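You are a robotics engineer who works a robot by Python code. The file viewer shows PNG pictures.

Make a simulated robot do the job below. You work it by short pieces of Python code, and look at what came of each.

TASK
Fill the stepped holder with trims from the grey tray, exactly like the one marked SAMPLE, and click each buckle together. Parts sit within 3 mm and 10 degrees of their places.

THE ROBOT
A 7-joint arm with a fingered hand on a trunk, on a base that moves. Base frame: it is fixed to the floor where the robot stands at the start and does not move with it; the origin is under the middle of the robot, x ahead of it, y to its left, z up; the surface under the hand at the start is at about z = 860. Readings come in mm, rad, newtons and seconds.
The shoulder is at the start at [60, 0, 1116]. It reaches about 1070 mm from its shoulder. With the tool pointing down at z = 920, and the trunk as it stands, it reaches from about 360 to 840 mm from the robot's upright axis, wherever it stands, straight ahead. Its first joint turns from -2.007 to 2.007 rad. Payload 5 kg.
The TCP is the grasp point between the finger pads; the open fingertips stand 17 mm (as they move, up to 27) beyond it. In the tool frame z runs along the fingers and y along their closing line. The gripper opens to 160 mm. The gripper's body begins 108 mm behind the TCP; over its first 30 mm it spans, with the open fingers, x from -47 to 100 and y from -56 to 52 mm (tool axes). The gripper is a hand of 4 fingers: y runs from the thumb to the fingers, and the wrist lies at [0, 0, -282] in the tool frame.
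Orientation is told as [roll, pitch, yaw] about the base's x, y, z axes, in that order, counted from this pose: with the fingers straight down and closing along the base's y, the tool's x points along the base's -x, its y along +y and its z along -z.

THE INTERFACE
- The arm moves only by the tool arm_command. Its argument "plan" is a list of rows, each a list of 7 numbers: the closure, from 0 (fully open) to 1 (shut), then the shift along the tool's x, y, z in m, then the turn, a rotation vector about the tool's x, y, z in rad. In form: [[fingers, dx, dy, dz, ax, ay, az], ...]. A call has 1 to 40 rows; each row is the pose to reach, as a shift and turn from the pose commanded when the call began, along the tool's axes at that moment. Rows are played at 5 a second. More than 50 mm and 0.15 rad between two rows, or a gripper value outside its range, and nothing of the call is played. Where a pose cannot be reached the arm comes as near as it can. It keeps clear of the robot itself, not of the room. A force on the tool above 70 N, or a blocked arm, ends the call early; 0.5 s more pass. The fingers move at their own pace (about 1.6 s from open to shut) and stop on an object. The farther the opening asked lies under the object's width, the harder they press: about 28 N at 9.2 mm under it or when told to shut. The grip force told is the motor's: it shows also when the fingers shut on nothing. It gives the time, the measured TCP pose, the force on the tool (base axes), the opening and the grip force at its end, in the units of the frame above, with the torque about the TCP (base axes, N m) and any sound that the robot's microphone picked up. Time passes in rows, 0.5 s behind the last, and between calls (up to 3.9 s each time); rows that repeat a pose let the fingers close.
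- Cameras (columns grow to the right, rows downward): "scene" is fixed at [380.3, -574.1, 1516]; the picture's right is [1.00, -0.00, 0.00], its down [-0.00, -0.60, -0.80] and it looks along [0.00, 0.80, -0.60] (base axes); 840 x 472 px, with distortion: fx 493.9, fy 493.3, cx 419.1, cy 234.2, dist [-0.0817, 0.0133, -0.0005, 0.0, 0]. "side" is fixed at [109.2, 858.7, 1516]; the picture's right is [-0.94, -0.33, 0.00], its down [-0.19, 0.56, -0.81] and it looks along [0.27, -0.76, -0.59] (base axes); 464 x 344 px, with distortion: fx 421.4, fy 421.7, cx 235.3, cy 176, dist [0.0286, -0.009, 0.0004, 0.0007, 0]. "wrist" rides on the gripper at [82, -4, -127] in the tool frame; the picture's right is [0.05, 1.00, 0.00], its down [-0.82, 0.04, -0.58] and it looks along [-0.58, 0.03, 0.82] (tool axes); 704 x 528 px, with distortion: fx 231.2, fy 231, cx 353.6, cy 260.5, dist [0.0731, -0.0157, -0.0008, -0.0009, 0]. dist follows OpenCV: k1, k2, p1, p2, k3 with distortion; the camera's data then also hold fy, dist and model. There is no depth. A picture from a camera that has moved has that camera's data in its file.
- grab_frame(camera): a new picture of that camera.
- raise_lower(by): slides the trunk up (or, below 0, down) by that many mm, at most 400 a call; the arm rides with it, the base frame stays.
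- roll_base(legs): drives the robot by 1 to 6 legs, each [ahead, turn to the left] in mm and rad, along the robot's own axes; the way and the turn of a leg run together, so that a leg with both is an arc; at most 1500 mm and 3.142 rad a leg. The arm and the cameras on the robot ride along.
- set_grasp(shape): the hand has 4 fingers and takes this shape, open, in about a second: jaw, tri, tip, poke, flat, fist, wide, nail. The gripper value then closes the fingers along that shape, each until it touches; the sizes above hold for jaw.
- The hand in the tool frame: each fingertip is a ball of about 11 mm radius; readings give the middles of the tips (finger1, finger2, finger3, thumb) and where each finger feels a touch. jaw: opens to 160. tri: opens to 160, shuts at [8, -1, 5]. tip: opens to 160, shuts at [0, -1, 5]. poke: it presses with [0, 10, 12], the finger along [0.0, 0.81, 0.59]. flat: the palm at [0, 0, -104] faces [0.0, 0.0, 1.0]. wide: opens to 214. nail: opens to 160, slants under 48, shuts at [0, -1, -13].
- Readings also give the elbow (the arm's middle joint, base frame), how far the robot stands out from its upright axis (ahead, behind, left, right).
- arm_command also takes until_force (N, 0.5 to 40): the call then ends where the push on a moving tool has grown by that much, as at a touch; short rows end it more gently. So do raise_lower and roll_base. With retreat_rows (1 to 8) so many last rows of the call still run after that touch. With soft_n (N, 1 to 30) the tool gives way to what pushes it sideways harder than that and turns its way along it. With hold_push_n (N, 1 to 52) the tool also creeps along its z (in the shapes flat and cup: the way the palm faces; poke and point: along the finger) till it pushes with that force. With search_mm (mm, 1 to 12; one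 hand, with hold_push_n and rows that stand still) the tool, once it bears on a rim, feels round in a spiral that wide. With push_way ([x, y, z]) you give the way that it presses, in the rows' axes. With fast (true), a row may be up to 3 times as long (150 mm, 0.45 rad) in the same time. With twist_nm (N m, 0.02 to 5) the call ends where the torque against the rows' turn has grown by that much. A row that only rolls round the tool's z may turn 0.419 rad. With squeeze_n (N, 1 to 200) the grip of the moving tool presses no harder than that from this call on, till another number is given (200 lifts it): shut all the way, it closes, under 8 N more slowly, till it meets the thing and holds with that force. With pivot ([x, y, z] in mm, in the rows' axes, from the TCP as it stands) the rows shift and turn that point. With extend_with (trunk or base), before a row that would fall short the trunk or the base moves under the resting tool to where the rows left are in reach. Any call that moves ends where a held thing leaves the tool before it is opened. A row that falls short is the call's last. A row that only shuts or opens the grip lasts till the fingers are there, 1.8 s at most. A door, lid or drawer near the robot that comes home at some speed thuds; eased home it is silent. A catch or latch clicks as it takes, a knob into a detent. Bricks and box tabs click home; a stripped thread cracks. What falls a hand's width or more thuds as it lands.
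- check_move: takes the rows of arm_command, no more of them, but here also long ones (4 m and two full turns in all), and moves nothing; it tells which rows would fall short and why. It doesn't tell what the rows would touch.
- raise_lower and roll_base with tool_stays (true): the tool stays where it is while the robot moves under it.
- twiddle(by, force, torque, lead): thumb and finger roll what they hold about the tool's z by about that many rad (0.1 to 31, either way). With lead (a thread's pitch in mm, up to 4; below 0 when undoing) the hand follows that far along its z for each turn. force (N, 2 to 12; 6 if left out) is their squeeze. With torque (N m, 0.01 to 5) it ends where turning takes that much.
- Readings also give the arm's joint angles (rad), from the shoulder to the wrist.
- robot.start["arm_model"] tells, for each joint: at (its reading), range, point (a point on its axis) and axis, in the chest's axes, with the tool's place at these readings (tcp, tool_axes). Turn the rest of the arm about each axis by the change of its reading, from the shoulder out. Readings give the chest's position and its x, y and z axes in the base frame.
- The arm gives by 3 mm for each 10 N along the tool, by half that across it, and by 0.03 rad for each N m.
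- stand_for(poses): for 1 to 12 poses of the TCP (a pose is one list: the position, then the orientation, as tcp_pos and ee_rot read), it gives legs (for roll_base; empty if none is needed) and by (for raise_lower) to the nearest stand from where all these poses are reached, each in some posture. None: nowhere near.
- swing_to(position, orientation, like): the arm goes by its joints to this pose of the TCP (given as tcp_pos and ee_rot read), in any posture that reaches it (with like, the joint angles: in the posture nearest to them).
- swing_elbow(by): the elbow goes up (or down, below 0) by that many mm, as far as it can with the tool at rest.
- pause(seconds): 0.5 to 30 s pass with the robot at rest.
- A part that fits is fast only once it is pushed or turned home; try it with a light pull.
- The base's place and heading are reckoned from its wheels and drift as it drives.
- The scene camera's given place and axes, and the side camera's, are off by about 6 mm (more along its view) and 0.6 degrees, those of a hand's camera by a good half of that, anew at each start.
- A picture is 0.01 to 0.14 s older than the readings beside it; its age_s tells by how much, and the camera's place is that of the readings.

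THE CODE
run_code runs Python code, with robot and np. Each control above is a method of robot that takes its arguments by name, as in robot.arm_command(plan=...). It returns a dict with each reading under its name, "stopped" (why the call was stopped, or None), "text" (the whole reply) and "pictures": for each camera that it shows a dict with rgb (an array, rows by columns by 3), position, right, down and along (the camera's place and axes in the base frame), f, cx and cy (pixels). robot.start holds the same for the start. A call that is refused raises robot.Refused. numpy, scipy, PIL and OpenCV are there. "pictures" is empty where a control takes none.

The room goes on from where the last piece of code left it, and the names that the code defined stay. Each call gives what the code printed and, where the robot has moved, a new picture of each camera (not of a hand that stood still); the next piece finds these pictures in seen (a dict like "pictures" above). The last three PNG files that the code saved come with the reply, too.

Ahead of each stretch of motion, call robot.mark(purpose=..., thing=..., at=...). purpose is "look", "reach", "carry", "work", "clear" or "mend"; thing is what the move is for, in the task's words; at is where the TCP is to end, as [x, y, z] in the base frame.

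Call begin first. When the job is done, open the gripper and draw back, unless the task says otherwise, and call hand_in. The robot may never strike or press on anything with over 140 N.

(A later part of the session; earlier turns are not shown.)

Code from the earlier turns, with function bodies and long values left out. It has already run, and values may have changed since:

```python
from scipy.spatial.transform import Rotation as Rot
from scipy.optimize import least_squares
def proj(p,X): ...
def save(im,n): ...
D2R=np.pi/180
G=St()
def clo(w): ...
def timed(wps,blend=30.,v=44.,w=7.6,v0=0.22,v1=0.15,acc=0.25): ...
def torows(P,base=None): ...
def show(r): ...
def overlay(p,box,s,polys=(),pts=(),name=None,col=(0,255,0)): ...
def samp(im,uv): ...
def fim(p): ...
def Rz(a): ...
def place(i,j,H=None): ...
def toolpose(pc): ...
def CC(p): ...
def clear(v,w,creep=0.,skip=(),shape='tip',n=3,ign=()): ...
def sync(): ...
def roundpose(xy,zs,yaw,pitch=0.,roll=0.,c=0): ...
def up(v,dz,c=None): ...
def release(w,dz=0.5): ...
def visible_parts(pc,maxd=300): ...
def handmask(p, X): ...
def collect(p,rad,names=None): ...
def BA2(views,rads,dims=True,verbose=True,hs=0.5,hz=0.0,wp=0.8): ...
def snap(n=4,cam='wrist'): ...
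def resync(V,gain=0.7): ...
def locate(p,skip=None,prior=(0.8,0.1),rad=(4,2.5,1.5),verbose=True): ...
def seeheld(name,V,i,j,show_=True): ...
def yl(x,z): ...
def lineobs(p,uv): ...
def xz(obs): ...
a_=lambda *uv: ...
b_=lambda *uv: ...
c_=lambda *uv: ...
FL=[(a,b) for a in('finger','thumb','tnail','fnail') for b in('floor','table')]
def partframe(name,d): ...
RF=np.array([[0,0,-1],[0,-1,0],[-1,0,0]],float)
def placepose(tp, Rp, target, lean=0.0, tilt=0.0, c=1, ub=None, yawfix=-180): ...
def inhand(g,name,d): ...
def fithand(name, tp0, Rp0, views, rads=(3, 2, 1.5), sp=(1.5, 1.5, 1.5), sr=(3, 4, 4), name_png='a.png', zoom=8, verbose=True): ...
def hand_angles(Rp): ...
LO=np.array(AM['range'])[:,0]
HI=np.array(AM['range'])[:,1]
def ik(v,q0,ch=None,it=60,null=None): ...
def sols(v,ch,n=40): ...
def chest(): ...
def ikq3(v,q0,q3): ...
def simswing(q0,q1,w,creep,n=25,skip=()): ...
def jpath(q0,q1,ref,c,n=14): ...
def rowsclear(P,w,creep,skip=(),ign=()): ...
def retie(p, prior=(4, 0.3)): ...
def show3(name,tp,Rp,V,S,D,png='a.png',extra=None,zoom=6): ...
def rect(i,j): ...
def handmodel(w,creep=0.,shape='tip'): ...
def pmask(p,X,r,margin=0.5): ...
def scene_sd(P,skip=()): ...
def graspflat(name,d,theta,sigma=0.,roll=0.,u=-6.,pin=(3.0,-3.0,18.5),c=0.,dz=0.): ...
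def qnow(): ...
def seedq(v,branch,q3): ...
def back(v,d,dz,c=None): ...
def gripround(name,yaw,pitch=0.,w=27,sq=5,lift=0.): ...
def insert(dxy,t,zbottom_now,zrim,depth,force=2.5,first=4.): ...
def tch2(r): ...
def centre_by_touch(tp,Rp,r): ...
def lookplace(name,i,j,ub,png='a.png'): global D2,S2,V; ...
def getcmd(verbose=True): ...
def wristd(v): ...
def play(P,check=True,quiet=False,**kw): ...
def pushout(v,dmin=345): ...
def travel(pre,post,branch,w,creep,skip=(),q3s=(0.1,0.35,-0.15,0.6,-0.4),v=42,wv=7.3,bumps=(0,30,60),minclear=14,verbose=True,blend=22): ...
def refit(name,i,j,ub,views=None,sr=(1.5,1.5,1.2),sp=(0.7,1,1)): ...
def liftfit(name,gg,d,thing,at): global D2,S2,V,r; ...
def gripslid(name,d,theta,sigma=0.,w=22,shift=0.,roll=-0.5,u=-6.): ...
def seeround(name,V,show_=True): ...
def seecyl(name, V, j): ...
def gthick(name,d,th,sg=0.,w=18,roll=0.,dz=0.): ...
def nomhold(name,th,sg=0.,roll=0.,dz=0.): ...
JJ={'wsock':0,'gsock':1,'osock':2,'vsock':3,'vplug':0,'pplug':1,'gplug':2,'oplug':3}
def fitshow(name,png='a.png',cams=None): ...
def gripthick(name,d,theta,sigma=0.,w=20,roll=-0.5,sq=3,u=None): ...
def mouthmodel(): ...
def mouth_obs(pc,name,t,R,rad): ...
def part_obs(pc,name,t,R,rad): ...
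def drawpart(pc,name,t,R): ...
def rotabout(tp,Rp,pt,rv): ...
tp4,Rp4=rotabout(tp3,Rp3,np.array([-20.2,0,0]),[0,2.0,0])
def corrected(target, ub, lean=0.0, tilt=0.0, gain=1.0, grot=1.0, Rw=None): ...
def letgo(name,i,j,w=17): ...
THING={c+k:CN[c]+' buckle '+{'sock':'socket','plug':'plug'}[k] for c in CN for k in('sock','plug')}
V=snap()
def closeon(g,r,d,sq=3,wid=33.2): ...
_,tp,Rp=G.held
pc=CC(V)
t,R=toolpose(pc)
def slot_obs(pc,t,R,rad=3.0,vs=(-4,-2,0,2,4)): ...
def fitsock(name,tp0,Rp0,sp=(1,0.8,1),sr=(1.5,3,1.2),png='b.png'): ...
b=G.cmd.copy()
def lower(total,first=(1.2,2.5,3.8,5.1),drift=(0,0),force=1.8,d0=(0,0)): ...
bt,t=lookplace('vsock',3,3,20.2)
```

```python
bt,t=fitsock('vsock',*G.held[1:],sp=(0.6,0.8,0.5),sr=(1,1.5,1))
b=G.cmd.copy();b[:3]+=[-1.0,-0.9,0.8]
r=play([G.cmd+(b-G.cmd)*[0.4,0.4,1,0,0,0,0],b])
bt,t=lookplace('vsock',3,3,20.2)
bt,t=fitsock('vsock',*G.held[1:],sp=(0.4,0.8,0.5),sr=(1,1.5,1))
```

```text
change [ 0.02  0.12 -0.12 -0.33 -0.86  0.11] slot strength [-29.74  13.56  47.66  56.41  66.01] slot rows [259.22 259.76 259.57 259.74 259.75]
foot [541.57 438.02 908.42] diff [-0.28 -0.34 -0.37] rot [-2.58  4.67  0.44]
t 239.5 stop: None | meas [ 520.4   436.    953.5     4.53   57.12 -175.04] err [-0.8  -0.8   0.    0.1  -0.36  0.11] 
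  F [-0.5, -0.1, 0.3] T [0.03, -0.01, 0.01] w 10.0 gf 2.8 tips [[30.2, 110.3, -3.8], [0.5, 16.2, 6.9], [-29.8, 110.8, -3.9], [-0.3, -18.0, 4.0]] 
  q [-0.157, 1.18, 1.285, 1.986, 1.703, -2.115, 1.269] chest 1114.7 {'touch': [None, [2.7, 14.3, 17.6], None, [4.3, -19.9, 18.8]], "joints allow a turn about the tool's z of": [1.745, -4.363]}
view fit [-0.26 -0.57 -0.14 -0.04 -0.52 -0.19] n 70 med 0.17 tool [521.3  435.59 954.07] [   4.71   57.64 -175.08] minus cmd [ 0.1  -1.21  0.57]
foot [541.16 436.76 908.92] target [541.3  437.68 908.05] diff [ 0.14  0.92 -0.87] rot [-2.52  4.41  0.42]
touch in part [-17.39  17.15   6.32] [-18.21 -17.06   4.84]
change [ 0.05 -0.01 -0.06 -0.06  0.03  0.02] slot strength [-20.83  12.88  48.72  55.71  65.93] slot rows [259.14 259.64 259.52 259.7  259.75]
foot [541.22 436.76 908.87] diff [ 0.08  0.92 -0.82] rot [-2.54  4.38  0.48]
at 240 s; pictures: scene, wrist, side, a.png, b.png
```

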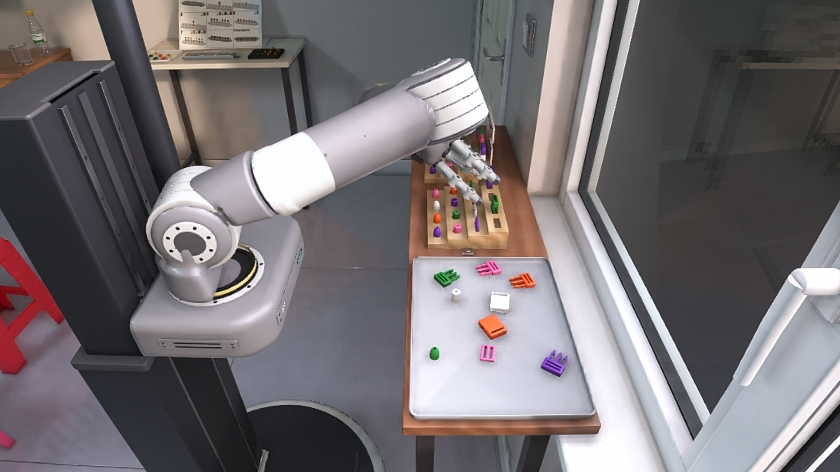

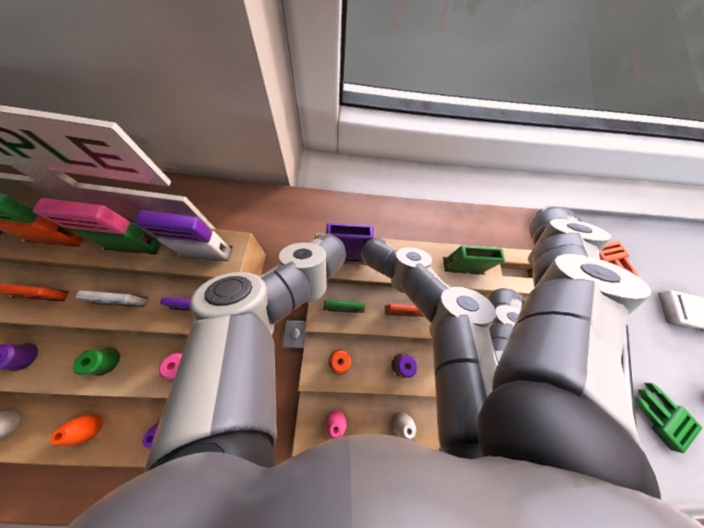

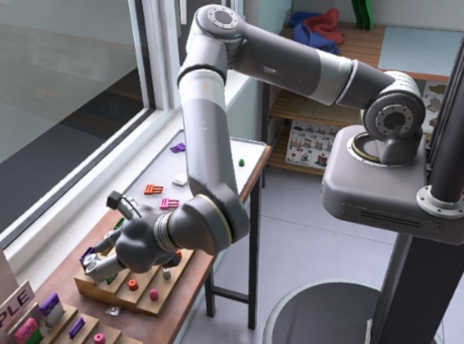

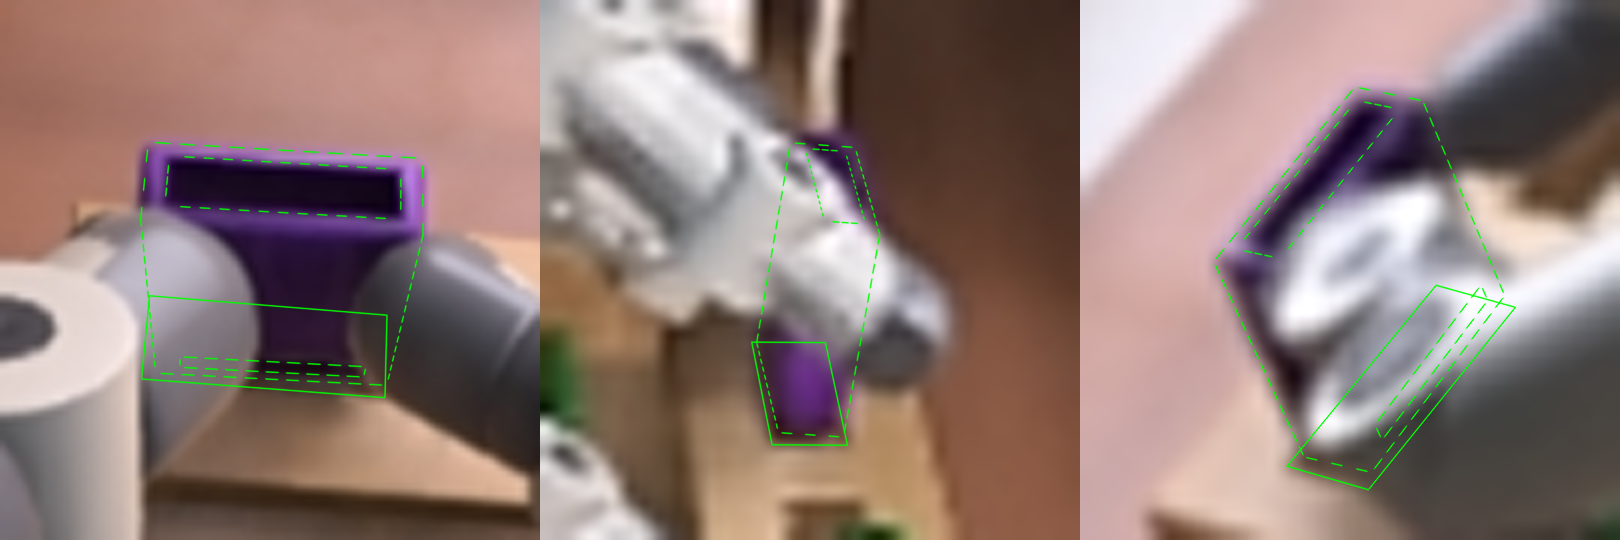

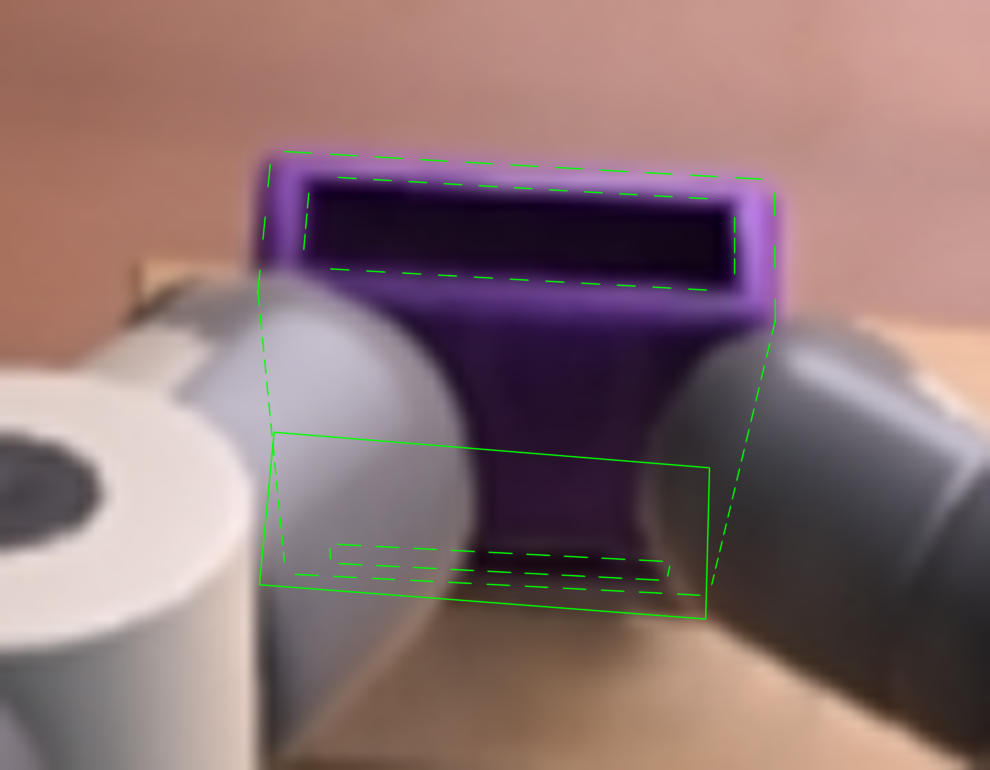

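```python
r=lower(8.2,first=(0.4,1.4,2.5,3.7),drift=(-0.2,-0.1),d0=(-0.8,0.15))
bt,t=lookplace('vsock',3,3,20.2)
```

```text
t 241.3 stop: None | meas [ 519.9   436.7   946.2     4.53   57.12 -175.04] err [-0.3  -0.15  0.9   0.1  -0.36  0.11] 
  F [-0.3, -0.3, -0.3] T [-0.02, 0.01, -0.01] w 10.0 gf 3.3 tips [[30.2, 110.3, -3.8], [0.5, 16.2, 6.9], [-29.8, 110.8, -3.9], [-0.3, -18.0, 4.0]] 
  q [-0.166, 1.189, 1.267, 1.984, 1.691, -2.108, 1.278] chest 1113.7 {'touch': [None, [3.3, 13.2, 18.4], None, [4.1, -19.9, 19.0]], "joints allow a turn about the tool's z of": [1.745, -4.363]}
went 7.2999999999999545
view fit [-0.51 -1.13 -0.23 -0.09 -0.43 -0.14] n 61 med 0.15 tool [520.48 435.86 946.56] [   4.76   57.58 -175.  ] minus cmd [ 0.28 -0.99  1.26]
foot [540.36 437.01 901.33] target [541.3  437.68 908.05] diff [0.94 0.67 6.72] rot [-2.57  4.44  0.52]
touch in part [-17.59  16.05   5.4 ] [-18.   -17.06   4.79]
at 241 s; pictures: scene, wrist, side, a.png
```

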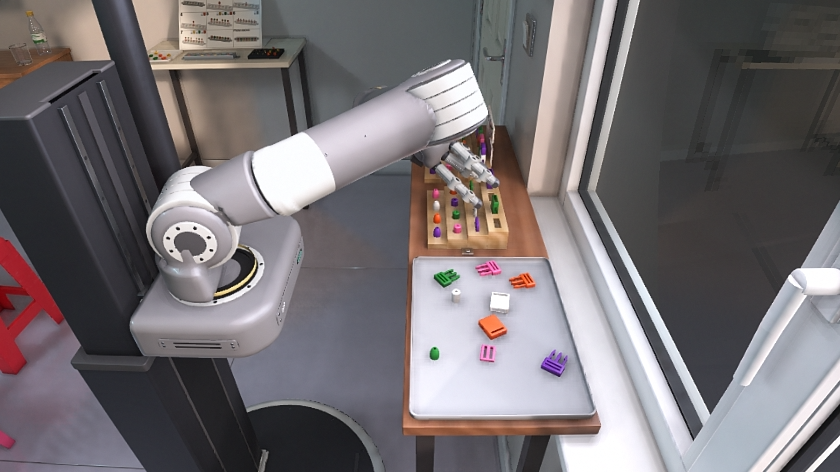

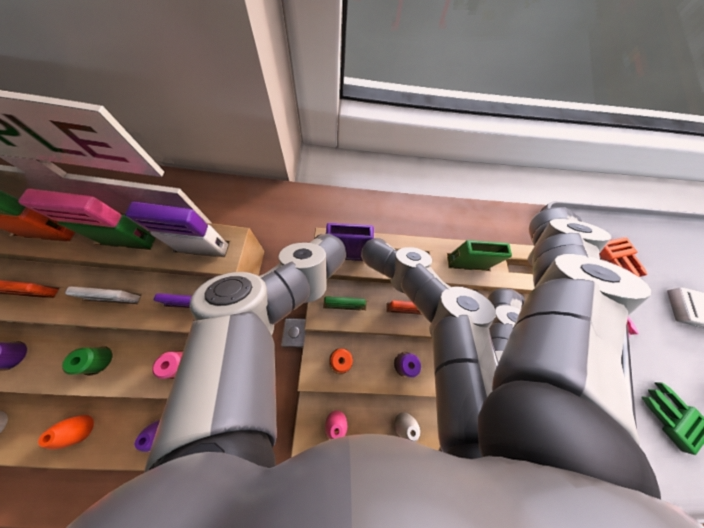

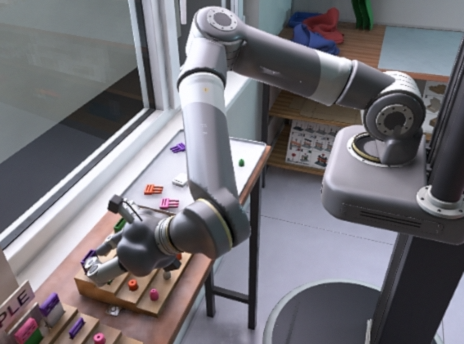

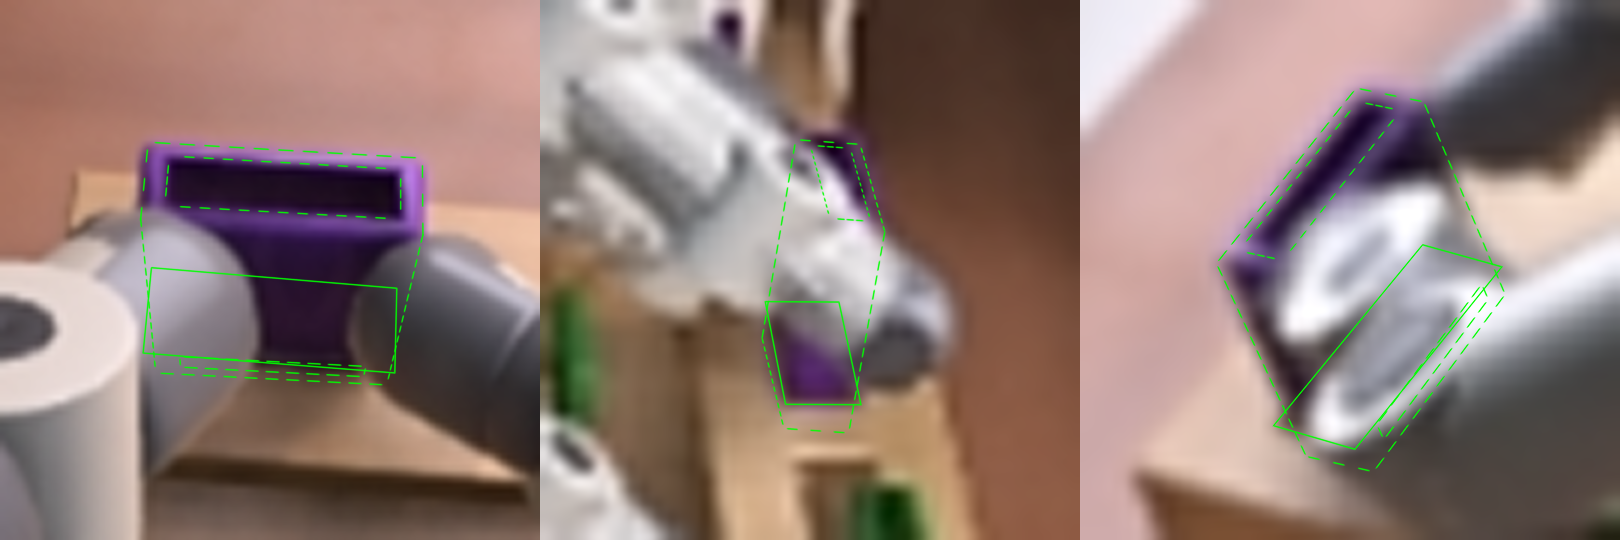

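```python
name='wsock';d=G.P[name][2]-360
for th in(28,30):
    g=gthick(name,d,th,0,19,-0.5);print(th,g,clear(g,19,0.2,skip=(name,),ign=FL),clear(g,9,0.6,skip=(name,),ign=FL),wristd(g))
g=gthick(name,d,30,0,19,-0.5)
r=letgo('vsock',3,3);show(r)
P=travel([back(G.cmd,8,15),back(G.cmd,10,60,clo(19))],[up(g,75),up(g,14)],1,19,0.2)
print(np.round(P));print(rowsclear(P[2:],19,0.2,ign=FL))
print(robot.check_move(plan=torows(P))['text']); print(robot.start['arm_model'])
```

```text
28 [ 518.67   62.45  891.37   -0.5   -28.   -280.53    0.88] [(11.4, 'idle+', 'floor'), (15.6, 'idle+', 'table'), (15.9, 'finger', 'osock')] [(5.4, 'idle+', 'floor'), (9.7, 'idle+', 'table'), (13.4, 'finger', 'osock')] 438.0733684266444
30 [ 518.56   61.84  891.23   -0.5   -30.   -280.53    0.88] [(10.1, 'idle+', 'floor'), (14.4, 'idle+', 'table'), (15.6, 'finger', 'osock')] [(4.3, 'idle+', 'floor'), (8.6, 'idle+', 'table'), (13.1, 'finger', 'osock')] 437.65180046229415
t 242.9 stop: None | meas [ 517.9   437.    947.      4.53   57.12 -175.04] err [-0.3   0.15  1.4   0.1  -0.36  0.11] 
  F [0.0, 0.3, 0.0] T [0.02, -0.05, -0.02] w 16.1 gf 0.0 tips [[29.6, 123.8, -13.6], [-0.5, 18.3, 6.5], [-30.5, 123.6, -13.9], [0.1, -21.1, 3.8]] 
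  q [-0.168, 1.183, 1.267, 1.988, 1.696, -2.11, 1.283] chest 1113.8 {"joints allow a turn about the tool's z of": [1.745, -4.363]}
travel q3 0.1 straight 0.4 bump 0 (66.4, 'wrist', 'Hvbell') rows 40 wrist min 407
[[ 513.  437.  959.    4.   57. -175.    1.]
 [ 509.  437.  983.    4.   57. -175.    1.]
 [ 515.  435. 1011.    7.   60. -172.    1.]
 [ 531.  432. 1023.   11.   66. -165.    1.]
 [ 545.  429. 1035.   20.   72. -154.    1.]
 [ 554.  426. 1047.   41.   75. -131.    1.]
 [ 565.  423. 1060.   65.   78. -104.    1.]
 [ 571.  420. 1074.   87.   74.  -81.    1.]
 [ 576.  417. 1085.  103.   70.  -62.    1.]
 [ 579.  414. 1095.  115.   65.  -49.    1.]
 [ 580.  412. 1105.  117.   59.  -43.    1.]
 [ 580.  409. 1113.  120.   52.  -39.    1.]
 [ 578.  406. 1119.  121.   46.  -36.    1.]
 [ 576.  403. 1124.  120.   39.  -34.    1.]
 [ 573.  400. 1128.  120.   32.  -32.    1.]
 [ 568.  396. 1129.  118.   25.  -30.    1.]
 [ 564.  392. 1129.  117.   19.  -29.    1.]
 [ 560.  387. 1127.  115.   12.  -27.    1.]
 [ 555.  381. 1123.  113.    5.  -26.    1.]
 [ 550.  375. 1118.  111.   -1.  -24.    1.]
 [ 546.  367. 1111.  108.   -8.  -22.    1.]
 [ 542.  358. 1103.  105.  -14.  -20.    1.]
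 [ 538.  349. 1095.  101.  -20.  -17.    1.]
 [ 535.  337. 1085.   97.  -26.  -14.    1.]
 [ 532.  324. 1074.   92.  -31.  -10.    1.]
 [ 529.  311. 1063.   86.  -36.   -5.    1.]
 [ 528.  294. 1052.   79.  -40.    2.    1.]
 [ 526.  277. 1041.   72.  -44.    9.    1.]
 [ 525.  258. 1029.   63.  -47.   17.    1.]
 [ 524.  237. 1018.   53.  -48.   26.    1.]
 [ 523.  215. 1007.   42.  -49.   36.    1.]
 [ 523.  189.  997.   32.  -48.   46.    1.]
 [ 522.  163.  989.   23.  -45.   55.    1.]
 [ 522.  138.  980.   15.  -43.   63.    1.]
 [ 520.  108.  975.    8.  -38.   70.    1.]
 [ 519.   81.  970.    3.  -33.   75.    1.]
 [ 519.   63.  956.   -0.  -30.   79.    1.]
 [ 519.   62.  932.   -0.  -30.   79.    1.]
 [ 519.   62.  915.   -0.  -30.   79.    1.]
 [ 519.   62.  905.   -0.  -30.   79.    1.]]
((11.1, 'tnail', 'wsock'), [519.0, 62.0, 905.0])
every row is in reach
fingertips at the last pose, as now bent (base frame): [[390.0, 53.0, 902.0], [501.0, 68.0, 900.0], [400.0, 104.0, 932.0], [539.0, 60.0, 903.0]]
{'at': [0.15324, 0.03438, 0.25883, 1.6989, -0.52238, 1.69035, -1.97728], 'range': [[-1.95477, 1.95477], [-0.31416, 2.70526], [-2.56563, 2.56563], [0.03491, 2.56563], [-2.86234, 2.86234], [-2.86234, 2.86234], [-3.00197, 3.00197]], 'point': [[60.0, -0.1, -99.9], [60.0, -0.1, 0.1], [63.9, -0.7, 116.1], [112.4, 2.0, 385.4], [242.2, 15.6, 404.2], [504.6, 43.7, 361.3], [504.6, 43.7, 291.3]], 'axis': [[0.0, 0.0001, -1.0], [0.1527, 0.9883, 0.0001], [0.034, -0.0053, 0.9994], [-0.1051, 0.9944, 0.0089], [0.9814, 0.1052, -0.1606], [0.3425, 0.7953, -0.5001], [0.0001, 0.0, -1.0]], 'slides': [False, False, False, False, False, False, False], 'tcp': [504.6, 43.7, 79.6], 'tool_axes': [[-1.0, 0.0001, -0.0001], [0.0001, 1.0, 0.0], [0.0001, 0.0, -1.0]]}
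at 243 s; pictures: scene, wrist, side
```

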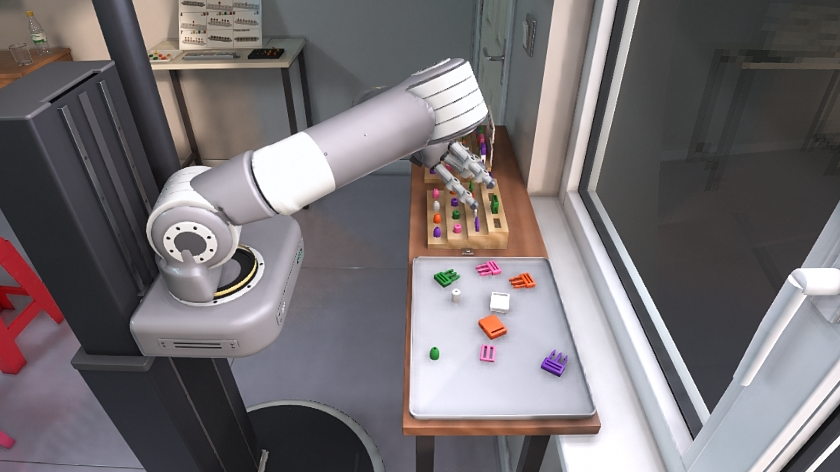

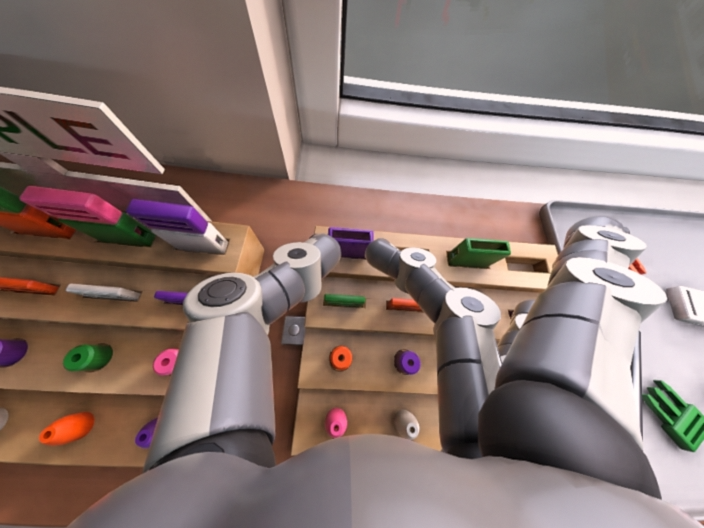

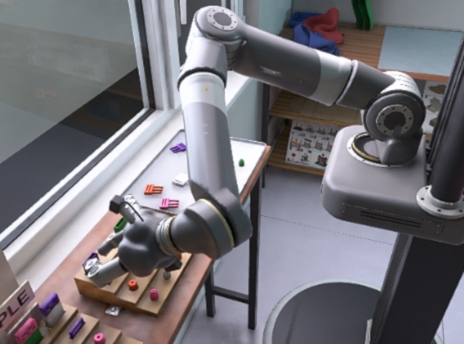

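```python
from scipy.spatial.transform import Slerp
def direct(pre,post,n=10,bump=0.,v=42,wv=7.3,blend=22):
    a=np.array(pre[-1]);b=np.array(post[0]);sl=Slerp([0,1],Rot.from_euler('xyz',np.array([a[3:6],b[3:6]])*D2R));W=[];prev=a[3:6]
    for s_ in np.linspace(0,1,n+1)[1:-1]:
        x=a+(b-a)*s_;e=sl(s_).as_euler('xyz')/D2R;e+=360*np.round((prev-e)/360);prev=e;x[3:6]=e;x[2]+=bump*np.sin(np.pi*s_);W.append(x)
    dy=360*np.round((prev[2]-b[5])/360);po=[np.array(x)+[0,0,0,0,0,dy,0] for x in post]
    P=timed([G.cmd]+pre+W+po,blend,v=v,w=wv)
    txt=robot.check_move(plan=torows(P[np.unique(np.linspace(0,len(P)-1,min(40,len(P))).round().astype(int))]))['text']
    print('rows',len(P),'wrist min',round(min(wristd(x) for x in P)),txt.split('\n')[0] if 'every row' in txt else txt);return P
P=direct([back(G.cmd,8,15),back(G.cmd,10,60,clo(19))],[up(g,75),up(g,14)])
print(np.round(P));print(rowsclear(P[2:-3],19,0.2,ign=FL))
q=qnow()
for x in P:
    q,e,pp=ik(x,q,chest());print(np.round(q,2),round(e,4),np.round(pp[3]) if np.ndim(pp)==2 else '')
```

```text
rows 24 wrist min 423 every row is in reach
[[ 513.  437.  958.    4.   57. -175.    1.]
 [ 509.  437.  982.    4.   57. -175.    1.]
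 [ 508.  428. 1005.    1.   56. -180.    1.]
 [ 509.  407. 1002.   -5.   52. -189.    1.]
 [ 510.  386. 1000.  -10.   48. -198.    1.]
 [ 510.  366.  998.  -14.   43. -205.    1.]
 [ 511.  345.  996.  -17.   38. -212.    1.]
 [ 511.  324.  994.  -19.   33. -217.    1.]
 [ 512.  303.  992.  -20.   28. -222.    1.]
 [ 512.  282.  989.  -21.   22. -227.    1.]
 [ 513.  262.  987.  -21.   17. -232.    1.]
 [ 514.  241.  985.  -21.   11. -236.    1.]
 [ 514.  220.  983.  -20.    6. -241.    1.]
 [ 515.  199.  981.  -19.    1. -245.    1.]
 [ 515.  178.  978.  -18.   -5. -250.    1.]
 [ 516.  158.  976.  -16.  -10. -254.    1.]
 [ 516.  137.  974.  -14.  -15. -259.    1.]
 [ 517.  116.  972.  -11.  -19. -265.    1.]
 [ 518.   95.  970.   -7.  -24. -270.    1.]
 [ 518.   76.  968.   -3.  -27. -276.    1.]
 [ 519.   63.  954.   -1.  -30. -280.    1.]
 [ 519.   62.  931.   -0.  -30. -281.    1.]
 [ 519.   62.  915.   -0.  -30. -281.    1.]
 [ 519.   62.  905.   -0.  -30. -281.    1.]]
((41.2, 'fnail', 'Hgsock'), [511.0, 324.0, 994.0])
[-0.17  1.16  1.28  2.    1.72 -2.12  1.29] 0.0 [ 408.   98. 1259.]
[-0.16  1.12  1.32  2.    1.77 -2.13  1.27] 0.0 [ 403.   93. 1274.]
[-0.12  1.08  1.37  2.01  1.83 -2.12  1.27] 0.0 [ 398.   79. 1290.]
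[-0.06  1.07  1.41  2.03  1.88 -2.08  1.33] 0.0 [ 399.   59. 1295.]
[ 0.01  1.06  1.44  2.05  1.91 -2.04  1.38] 0.0 [ 401.   36. 1299.]
[ 0.08  1.06  1.48  2.08  1.95 -1.99  1.43] 0.0 [ 401.   11. 1301.]
[ 0.16  1.07  1.53  2.1   1.98 -1.95  1.46] 0.0 [ 401.  -16. 1300.]
[ 0.25  1.08  1.57  2.12  2.   -1.91  1.49] 0.0 [ 400.  -44. 1298.]
[ 0.33  1.1   1.62  2.14  2.02 -1.86  1.52] 0.0 [ 398.  -74. 1292.]
[ 0.42  1.12  1.66  2.16  2.05 -1.82  1.54] 0.0 [ 393. -105. 1285.]
[ 0.51  1.15  1.7   2.17  2.07 -1.79  1.55] 0.0 [ 387. -136. 1275.]
[ 0.59  1.19  1.73  2.19  2.09 -1.75  1.56] 0.0 [ 378. -166. 1263.]
[ 0.68  1.23  1.76  2.2   2.12 -1.72  1.57] 0.0 [ 367. -197. 1250.]
[ 0.76  1.28  1.79  2.2   2.15 -1.69  1.57] 0.0 [ 353. -225. 1234.]
[ 0.84  1.32  1.81  2.2   2.18 -1.66  1.57] 0.0 [ 337. -252. 1218.]
[ 0.92  1.37  1.82  2.2   2.21 -1.63  1.57] 0.0 [ 319. -276. 1201.]
[ 0.99  1.42  1.83  2.19  2.24 -1.61  1.56] 0.0 [ 300. -298. 1183.]
[ 1.07  1.46  1.83  2.18  2.29 -1.6   1.56] 0.0 [ 279. -316. 1166.]
[ 1.14  1.51  1.83  2.16  2.33 -1.58  1.55] 0.0 [ 257. -333. 1149.]
[ 1.19  1.54  1.82  2.14  2.37 -1.57  1.55] 0.0 [ 238. -345. 1134.]
[ 1.24  1.59  1.8   2.14  2.37 -1.56  1.54] 0.0 [ 222. -353. 1114.]
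[ 1.25  1.64  1.76  2.15  2.31 -1.54  1.53] 0.0 [ 220. -353. 1097.]
[ 1.25  1.66  1.73  2.15  2.27 -1.54  1.52] 0.0 [ 218. -353. 1085.]
[ 1.25  1.68  1.72  2.16  2.25 -1.53  1.52] 0.0 [ 218. -353. 1078.]
at 243 s; pictures: scene, wrist, side
```

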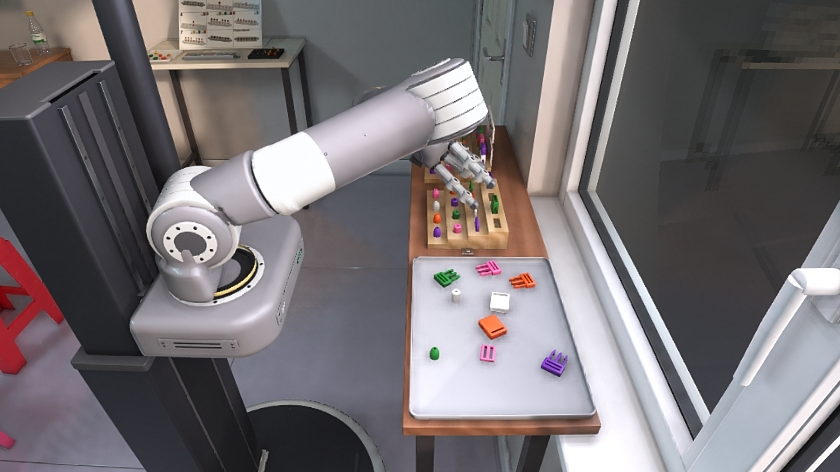

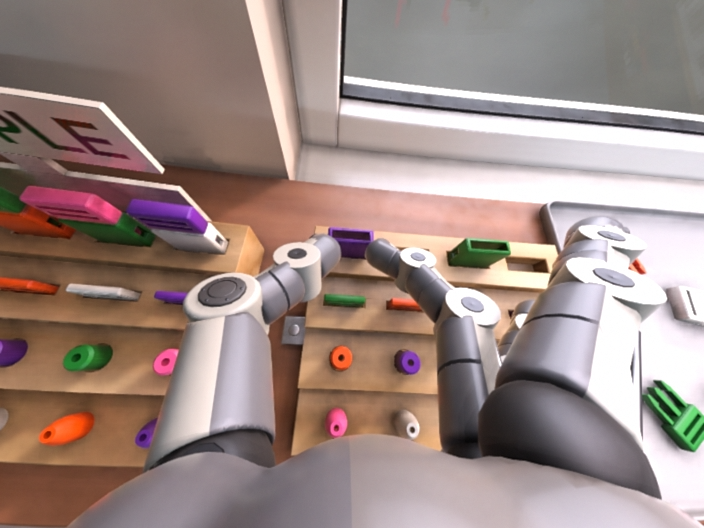

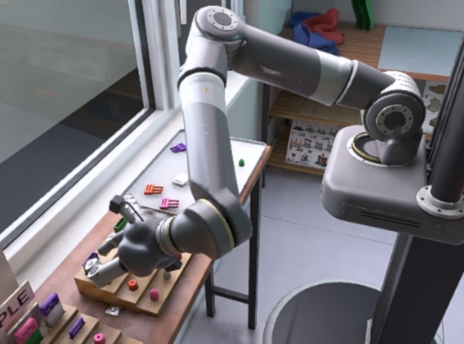

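```python
print(G.Rr,clear(g,9,0.6,skip=(name,),ign=FL,n=6))
robot.mark(purpose='reach',thing=THING[name],at=[float(x) for x in g[:3]])
r=play(P)
V=snap();S2=snap(4,'scene');D2=snap(4,'side');print(resync(V));v=fitshow(name)
```

```text
{'wcyl': array([445.54,  92.12]), 'gbell': array([403.09, -39.8 ])} [(4.3, 'idle+', 'floor'), (8.6, 'idle+', 'table'), (13.1, 'finger', 'osock'), (22.7, 'idle-', 'wcyl'), (25.8, 'idle+', 'rim'), (30.9, 'idle-', 'gplug')]
t 248.2 stop: None | meas [ 517.5    62.2   905.3    -0.29  -30.08 -280.59] err [-1.06  0.36  0.07  0.21 -0.08 -0.06] 
  F [0.5, -0.3, 0.1] T [0.02, 0.0, 0.02] w 17.8 gf 0.0 tips [[29.5, 124.0, -15.1], [-0.2, 20.2, 6.1], [-30.5, 123.6, -13.9], [0.2, -21.5, 3.8]] 
  q [1.251, 1.682, 1.723, 2.159, 2.253, -1.538, 1.525] chest 1112.9 {"joints allow a turn about the tool's z of": [2.269, -1.222]}
[-1.19  0.46  0.02]
wsock was [525.84  80.97  79.47] fit [525.03  82.83  79.99  -0.  ] n [80] med 0.19873138004121982
at 248 s; pictures: scene, wrist, side, a.png
```

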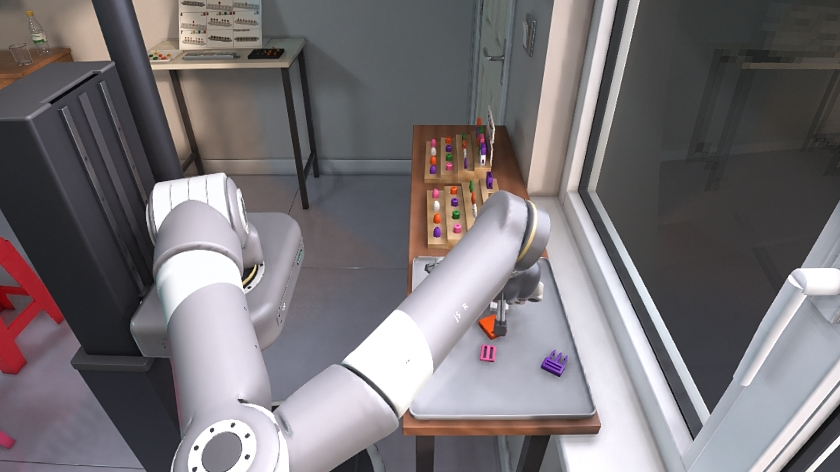

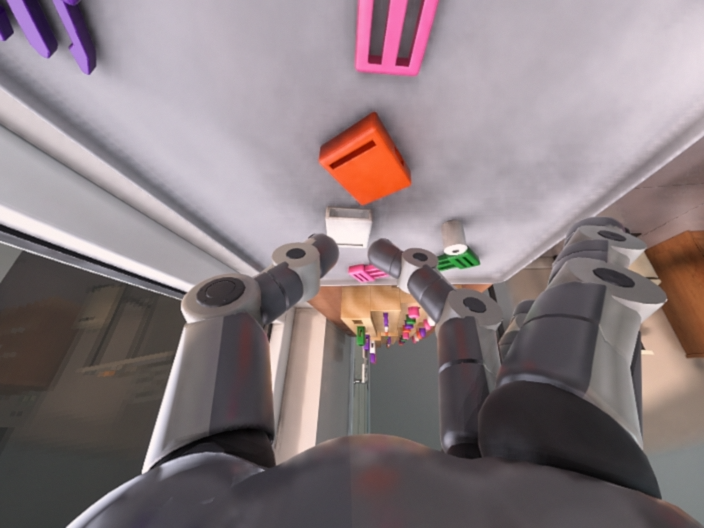

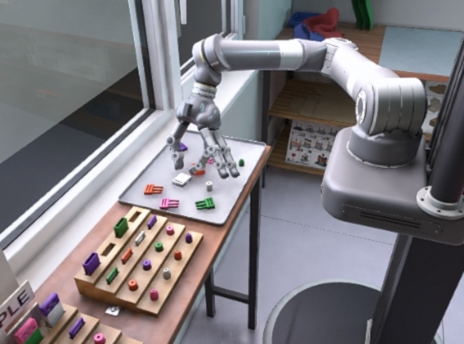

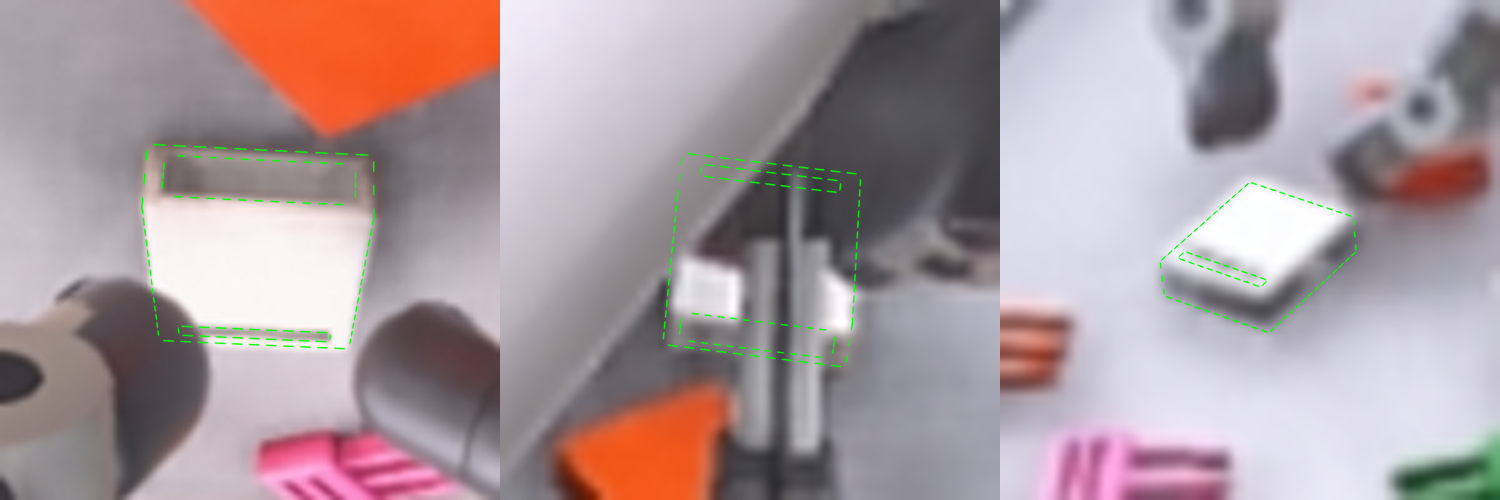

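```python
G.P['wsock']=np.array([525.1,82.6,79.9]);d=79.9-360
g,r=gripthick('wsock',d,30,w=18.5,u=-12.5)
gg=closeon(g,r,d)
if gg is not None: liftfit('wsock',gg,d,THING['wsock'],[519.7,278.5,939])
```

```text
t 250.8 stop: stopped in row 10: the force on the tool changed by as much as was asked; the commanded pose now lies on the row's line, as far along as the tool got | meas [ 519.     64.    890.6    -0.34  -30.08 -280.07] err [ 0.    0.    0.    0.16 -0.08  0.03] 
  F [0.4, 0.3, 1.8] T [0.0, -0.03, 0.03] w 19.1 gf 0.0 tips [[29.5, 124.0, -15.1], [-0.2, 20.2, 6.1], [-30.5, 123.6, -13.9], [0.2, -21.5, 3.8]] 
  q [1.246, 1.712, 1.696, 2.154, 2.217, -1.534, 1.508] chest 1114.1 {'touch': [None, None, None, [6.5, -19.0, 14.3]], "joints allow a turn about the tool's z of": [2.269, -1.222], 'stopped in row 10': "the force on the tool changed by as much as was asked; the commanded pose now lies on the row's line, as far along as the tool got"}
planned z 891.2325885346729 touch [None, None, None, [6.5, -19.0, 14.3]]
t 251.6 stop: None | meas [ 519.2    64.4   890.5    -0.4   -29.97 -280.19] err [ 0.86  0.03 -0.82  0.1   0.03 -0.09] 
  F [-0.6, 0.2, 3.2] T [-0.01, -0.01, 0.0] w 7.2 gf 3.3 tips [[29.5, 124.0, -15.1], [-0.3, 15.5, 7.0], [-30.5, 123.6, -13.9], [0.5, -18.5, 5.3]] 
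  q [1.248, 1.71, 1.698, 2.152, 2.22, -1.534, 1.508] chest 1114.2 {'touch': [None, [4.3, 14.2, 19.0], None, [3.6, -19.0, 17.9]], "joints allow a turn about the tool's z of": [2.269, -1.222]}
t 253.3 stop: None | meas [ 518.7    64.5   922.     -0.46  -30.02 -280.19] err [ 0.36  0.13  0.68  0.04 -0.02 -0.09] 
  F [-0.1, 0.5, 0.2] T [0.01, -0.01, 0.01] w 8.4 gf 2.9 tips [[30.0, 110.8, -3.8], [-0.7, 15.1, 7.2], [-29.8, 112.6, -4.8], [0.2, -19.4, 4.0]] 
  q [1.239, 1.653, 1.749, 2.149, 2.293, -1.548, 1.529] chest 1112.2 {'touch': [None, [4.7, 13.3, 18.2], None, [3.5, -20.8, 17.9]], "joints allow a turn about the tool's z of": [2.269, -1.396]}
[-5.84 -3.66 28.19] [ -0.5 -30.    0. ]
in-hand change [-1.16 -0.29  0.25  0.52 -0.16  0.41] sd [0.83 0.4  0.46 0.92 0.45 1.18] n [61, 5, 53] cam off [ 0.04 -0.01  0.   -0.03 -0.18  0.34]
[-4.96 -3.96 27.4 ] [ -1.1  -29.84  -0.11]
touch in part [-12.76  17.46   2.88]
touch in part [-12.26 -16.63   4.31]
at 253 s; pictures: scene, wrist, side, a.png
```

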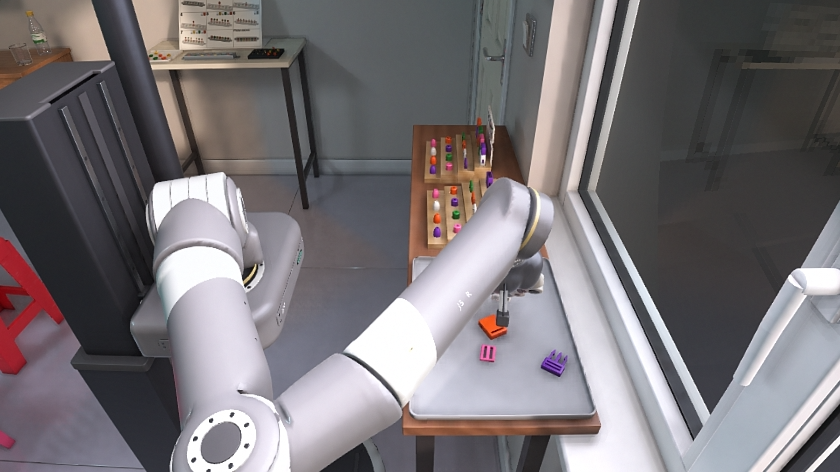

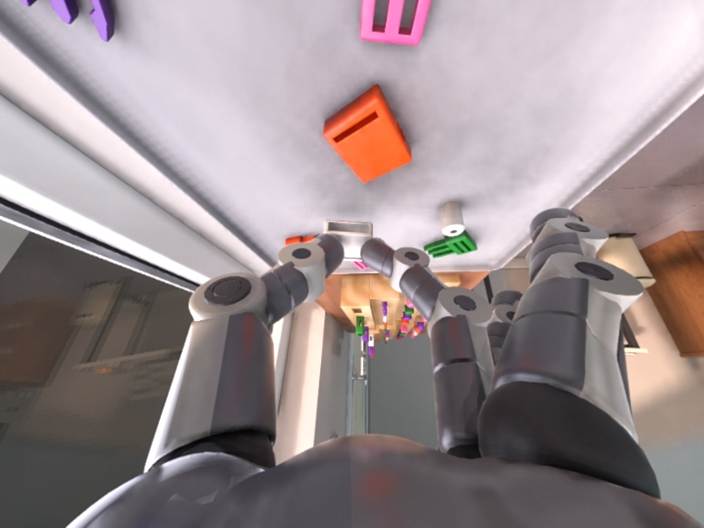

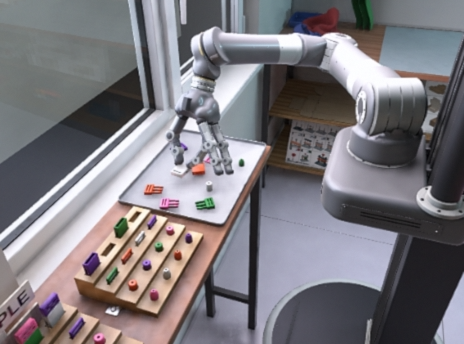

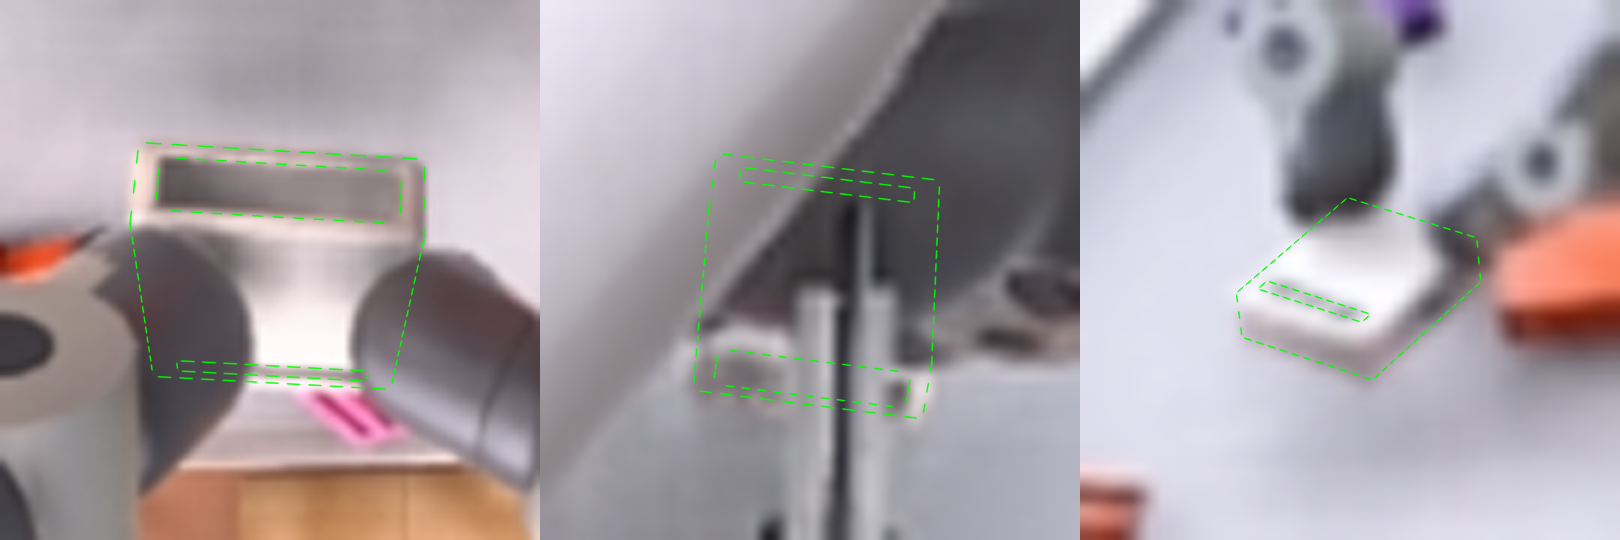

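```python
def qpath(P,step=3):
    q=qnow();o=[]
    for k,x in enumerate(P):
        q,e,pp=ik(x,q,chest());o.append(np.r_[q,e,pp[3]])
    o=np.array(o);print('q end',o[-1,:7].round(2),'elbow',o[-1,8:].round(),'min margin',np.minimum(o[:,:7]-LO,HI-o[:,:7]).min(0).round(2),'max step',np.abs(np.diff(o[:,:7],axis=0)).max().round(2),'err',o[:,7].max().round(4),'elbow zmin',o[:,10].min().round(),'xmax',o[:,8].max().round());return o
_,tp,Rp=G.held
p=placepose(tp,Rp,place(3,0)+[-1.0,0,5.5],lean=-0.5,ub=20.2);print(p,wristd(p),wristd(up(p,-15)))
P=direct([up(G.cmd,50)],[up(p,45),p],v=40,wv=7);o=qpath(P);print(rowsclear(P,9,0.6));print(clear(up(p,-15),9,0.6))
```

```text
[ 519.02  277.49  951.83   -1.32   59.66 -180.33    1.  ] 347.2338675796002 348.3530307202947
rows 24 wrist min 347 every row is in reach
q end [ 0.26  1.13  1.34  2.43  1.54 -2.09  1.38] elbow [ 411.  -54. 1271.] min margin [0.72 1.07 0.71 0.14 0.48 0.77 1.46] max step 0.07 err 0.0 elbow zmin 1097.0 xmax 411.0
((16.2, 'thumb', 'Hgsock'), [519.0, 277.0, 952.0])
[(13.6, 'thumb', 'Hgsock'), (14.1, 'tnail', 'step3'), (19.0, 'thumb', 'Hvslid')]
at 253 s; pictures: scene, wrist, side
```

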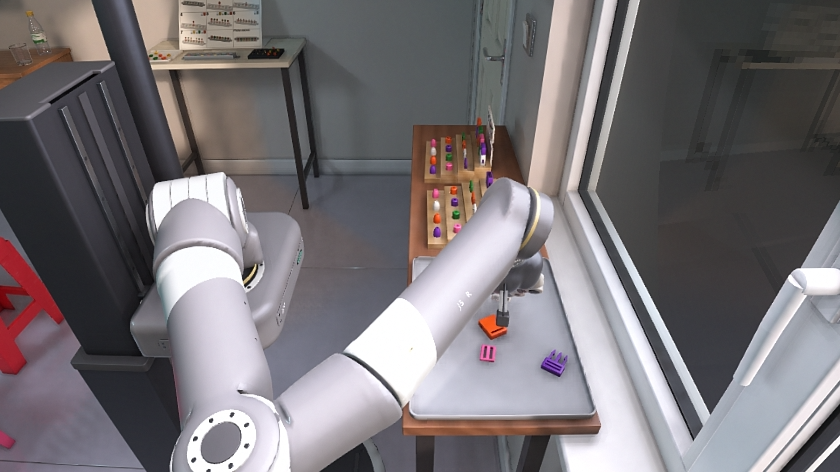

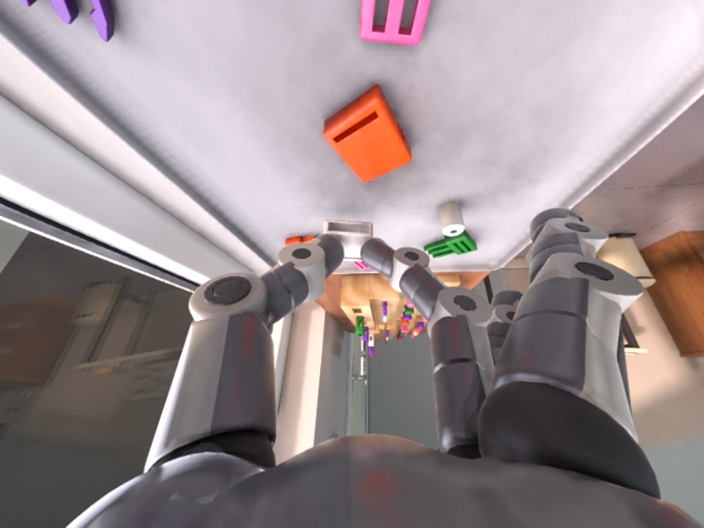

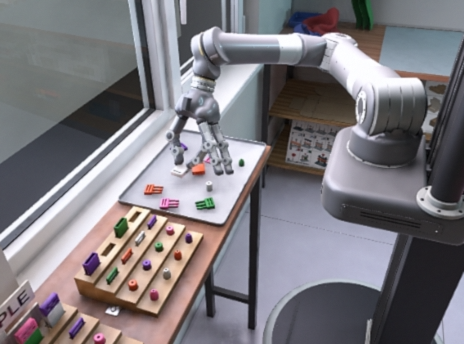

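```python
r=play(P)
bt,t=lookplace('wsock',3,0,20.2)
bt,t=fitsock('wsock',*G.held[1:],sp=(0.5,0.8,0.8),sr=(1,2,1))
```

```text
t 258.6 stop: None | meas [ 520.4   276.3   950.8    -1.43   59.87 -180.49] err [ 1.38 -1.19 -1.03 -0.11  0.22 -0.16] 
  F [1.2, -0.4, 0.5] T [-0.02, 0.02, 0.02] w 8.3 gf 3.0 tips [[30.0, 110.8, -3.8], [-0.7, 15.1, 7.2], [-30.1, 110.3, -4.0], [0.2, -19.4, 4.0]] 
  q [0.262, 1.133, 1.33, 2.424, 1.539, -2.096, 1.388] chest 1115.3 {'touch': [None, [4.1, 12.8, 18.6], None, [2.7, -20.2, 18.8]], "joints allow a turn about the tool's z of": [1.571, -4.363]}
view fit [-1.14  0.04 -0.27 -0.26 -0.51 -0.18] n 120 med 0.15 tool [520.6  275.92 951.89] [ -0.89  60.32 179.78] minus cmd [ 1.57 -1.57  0.06]
foot [541.96 280.14 913.84] target [540.93 281.95 908.05] diff [-1.04  1.81 -5.79] rot [-0.22 -0.16 -0.27]
touch in part [-12.05  16.95   2.84] [-11.11 -16.05   3.91]
change [ 2.69  0.09 -2.51 -0.07  0.23 -0.01] slot strength [-1.13 -0.32  5.79  5.66 -0.48] slot rows [256.02 254.93 255.27 255.86 256.16]
foot [544.56 280.03 911.16] diff [-3.63  1.92 -3.11] rot [-0.2 -0.4 -0.2]
at 259 s; pictures: scene, wrist, side, a.png, b.png
```

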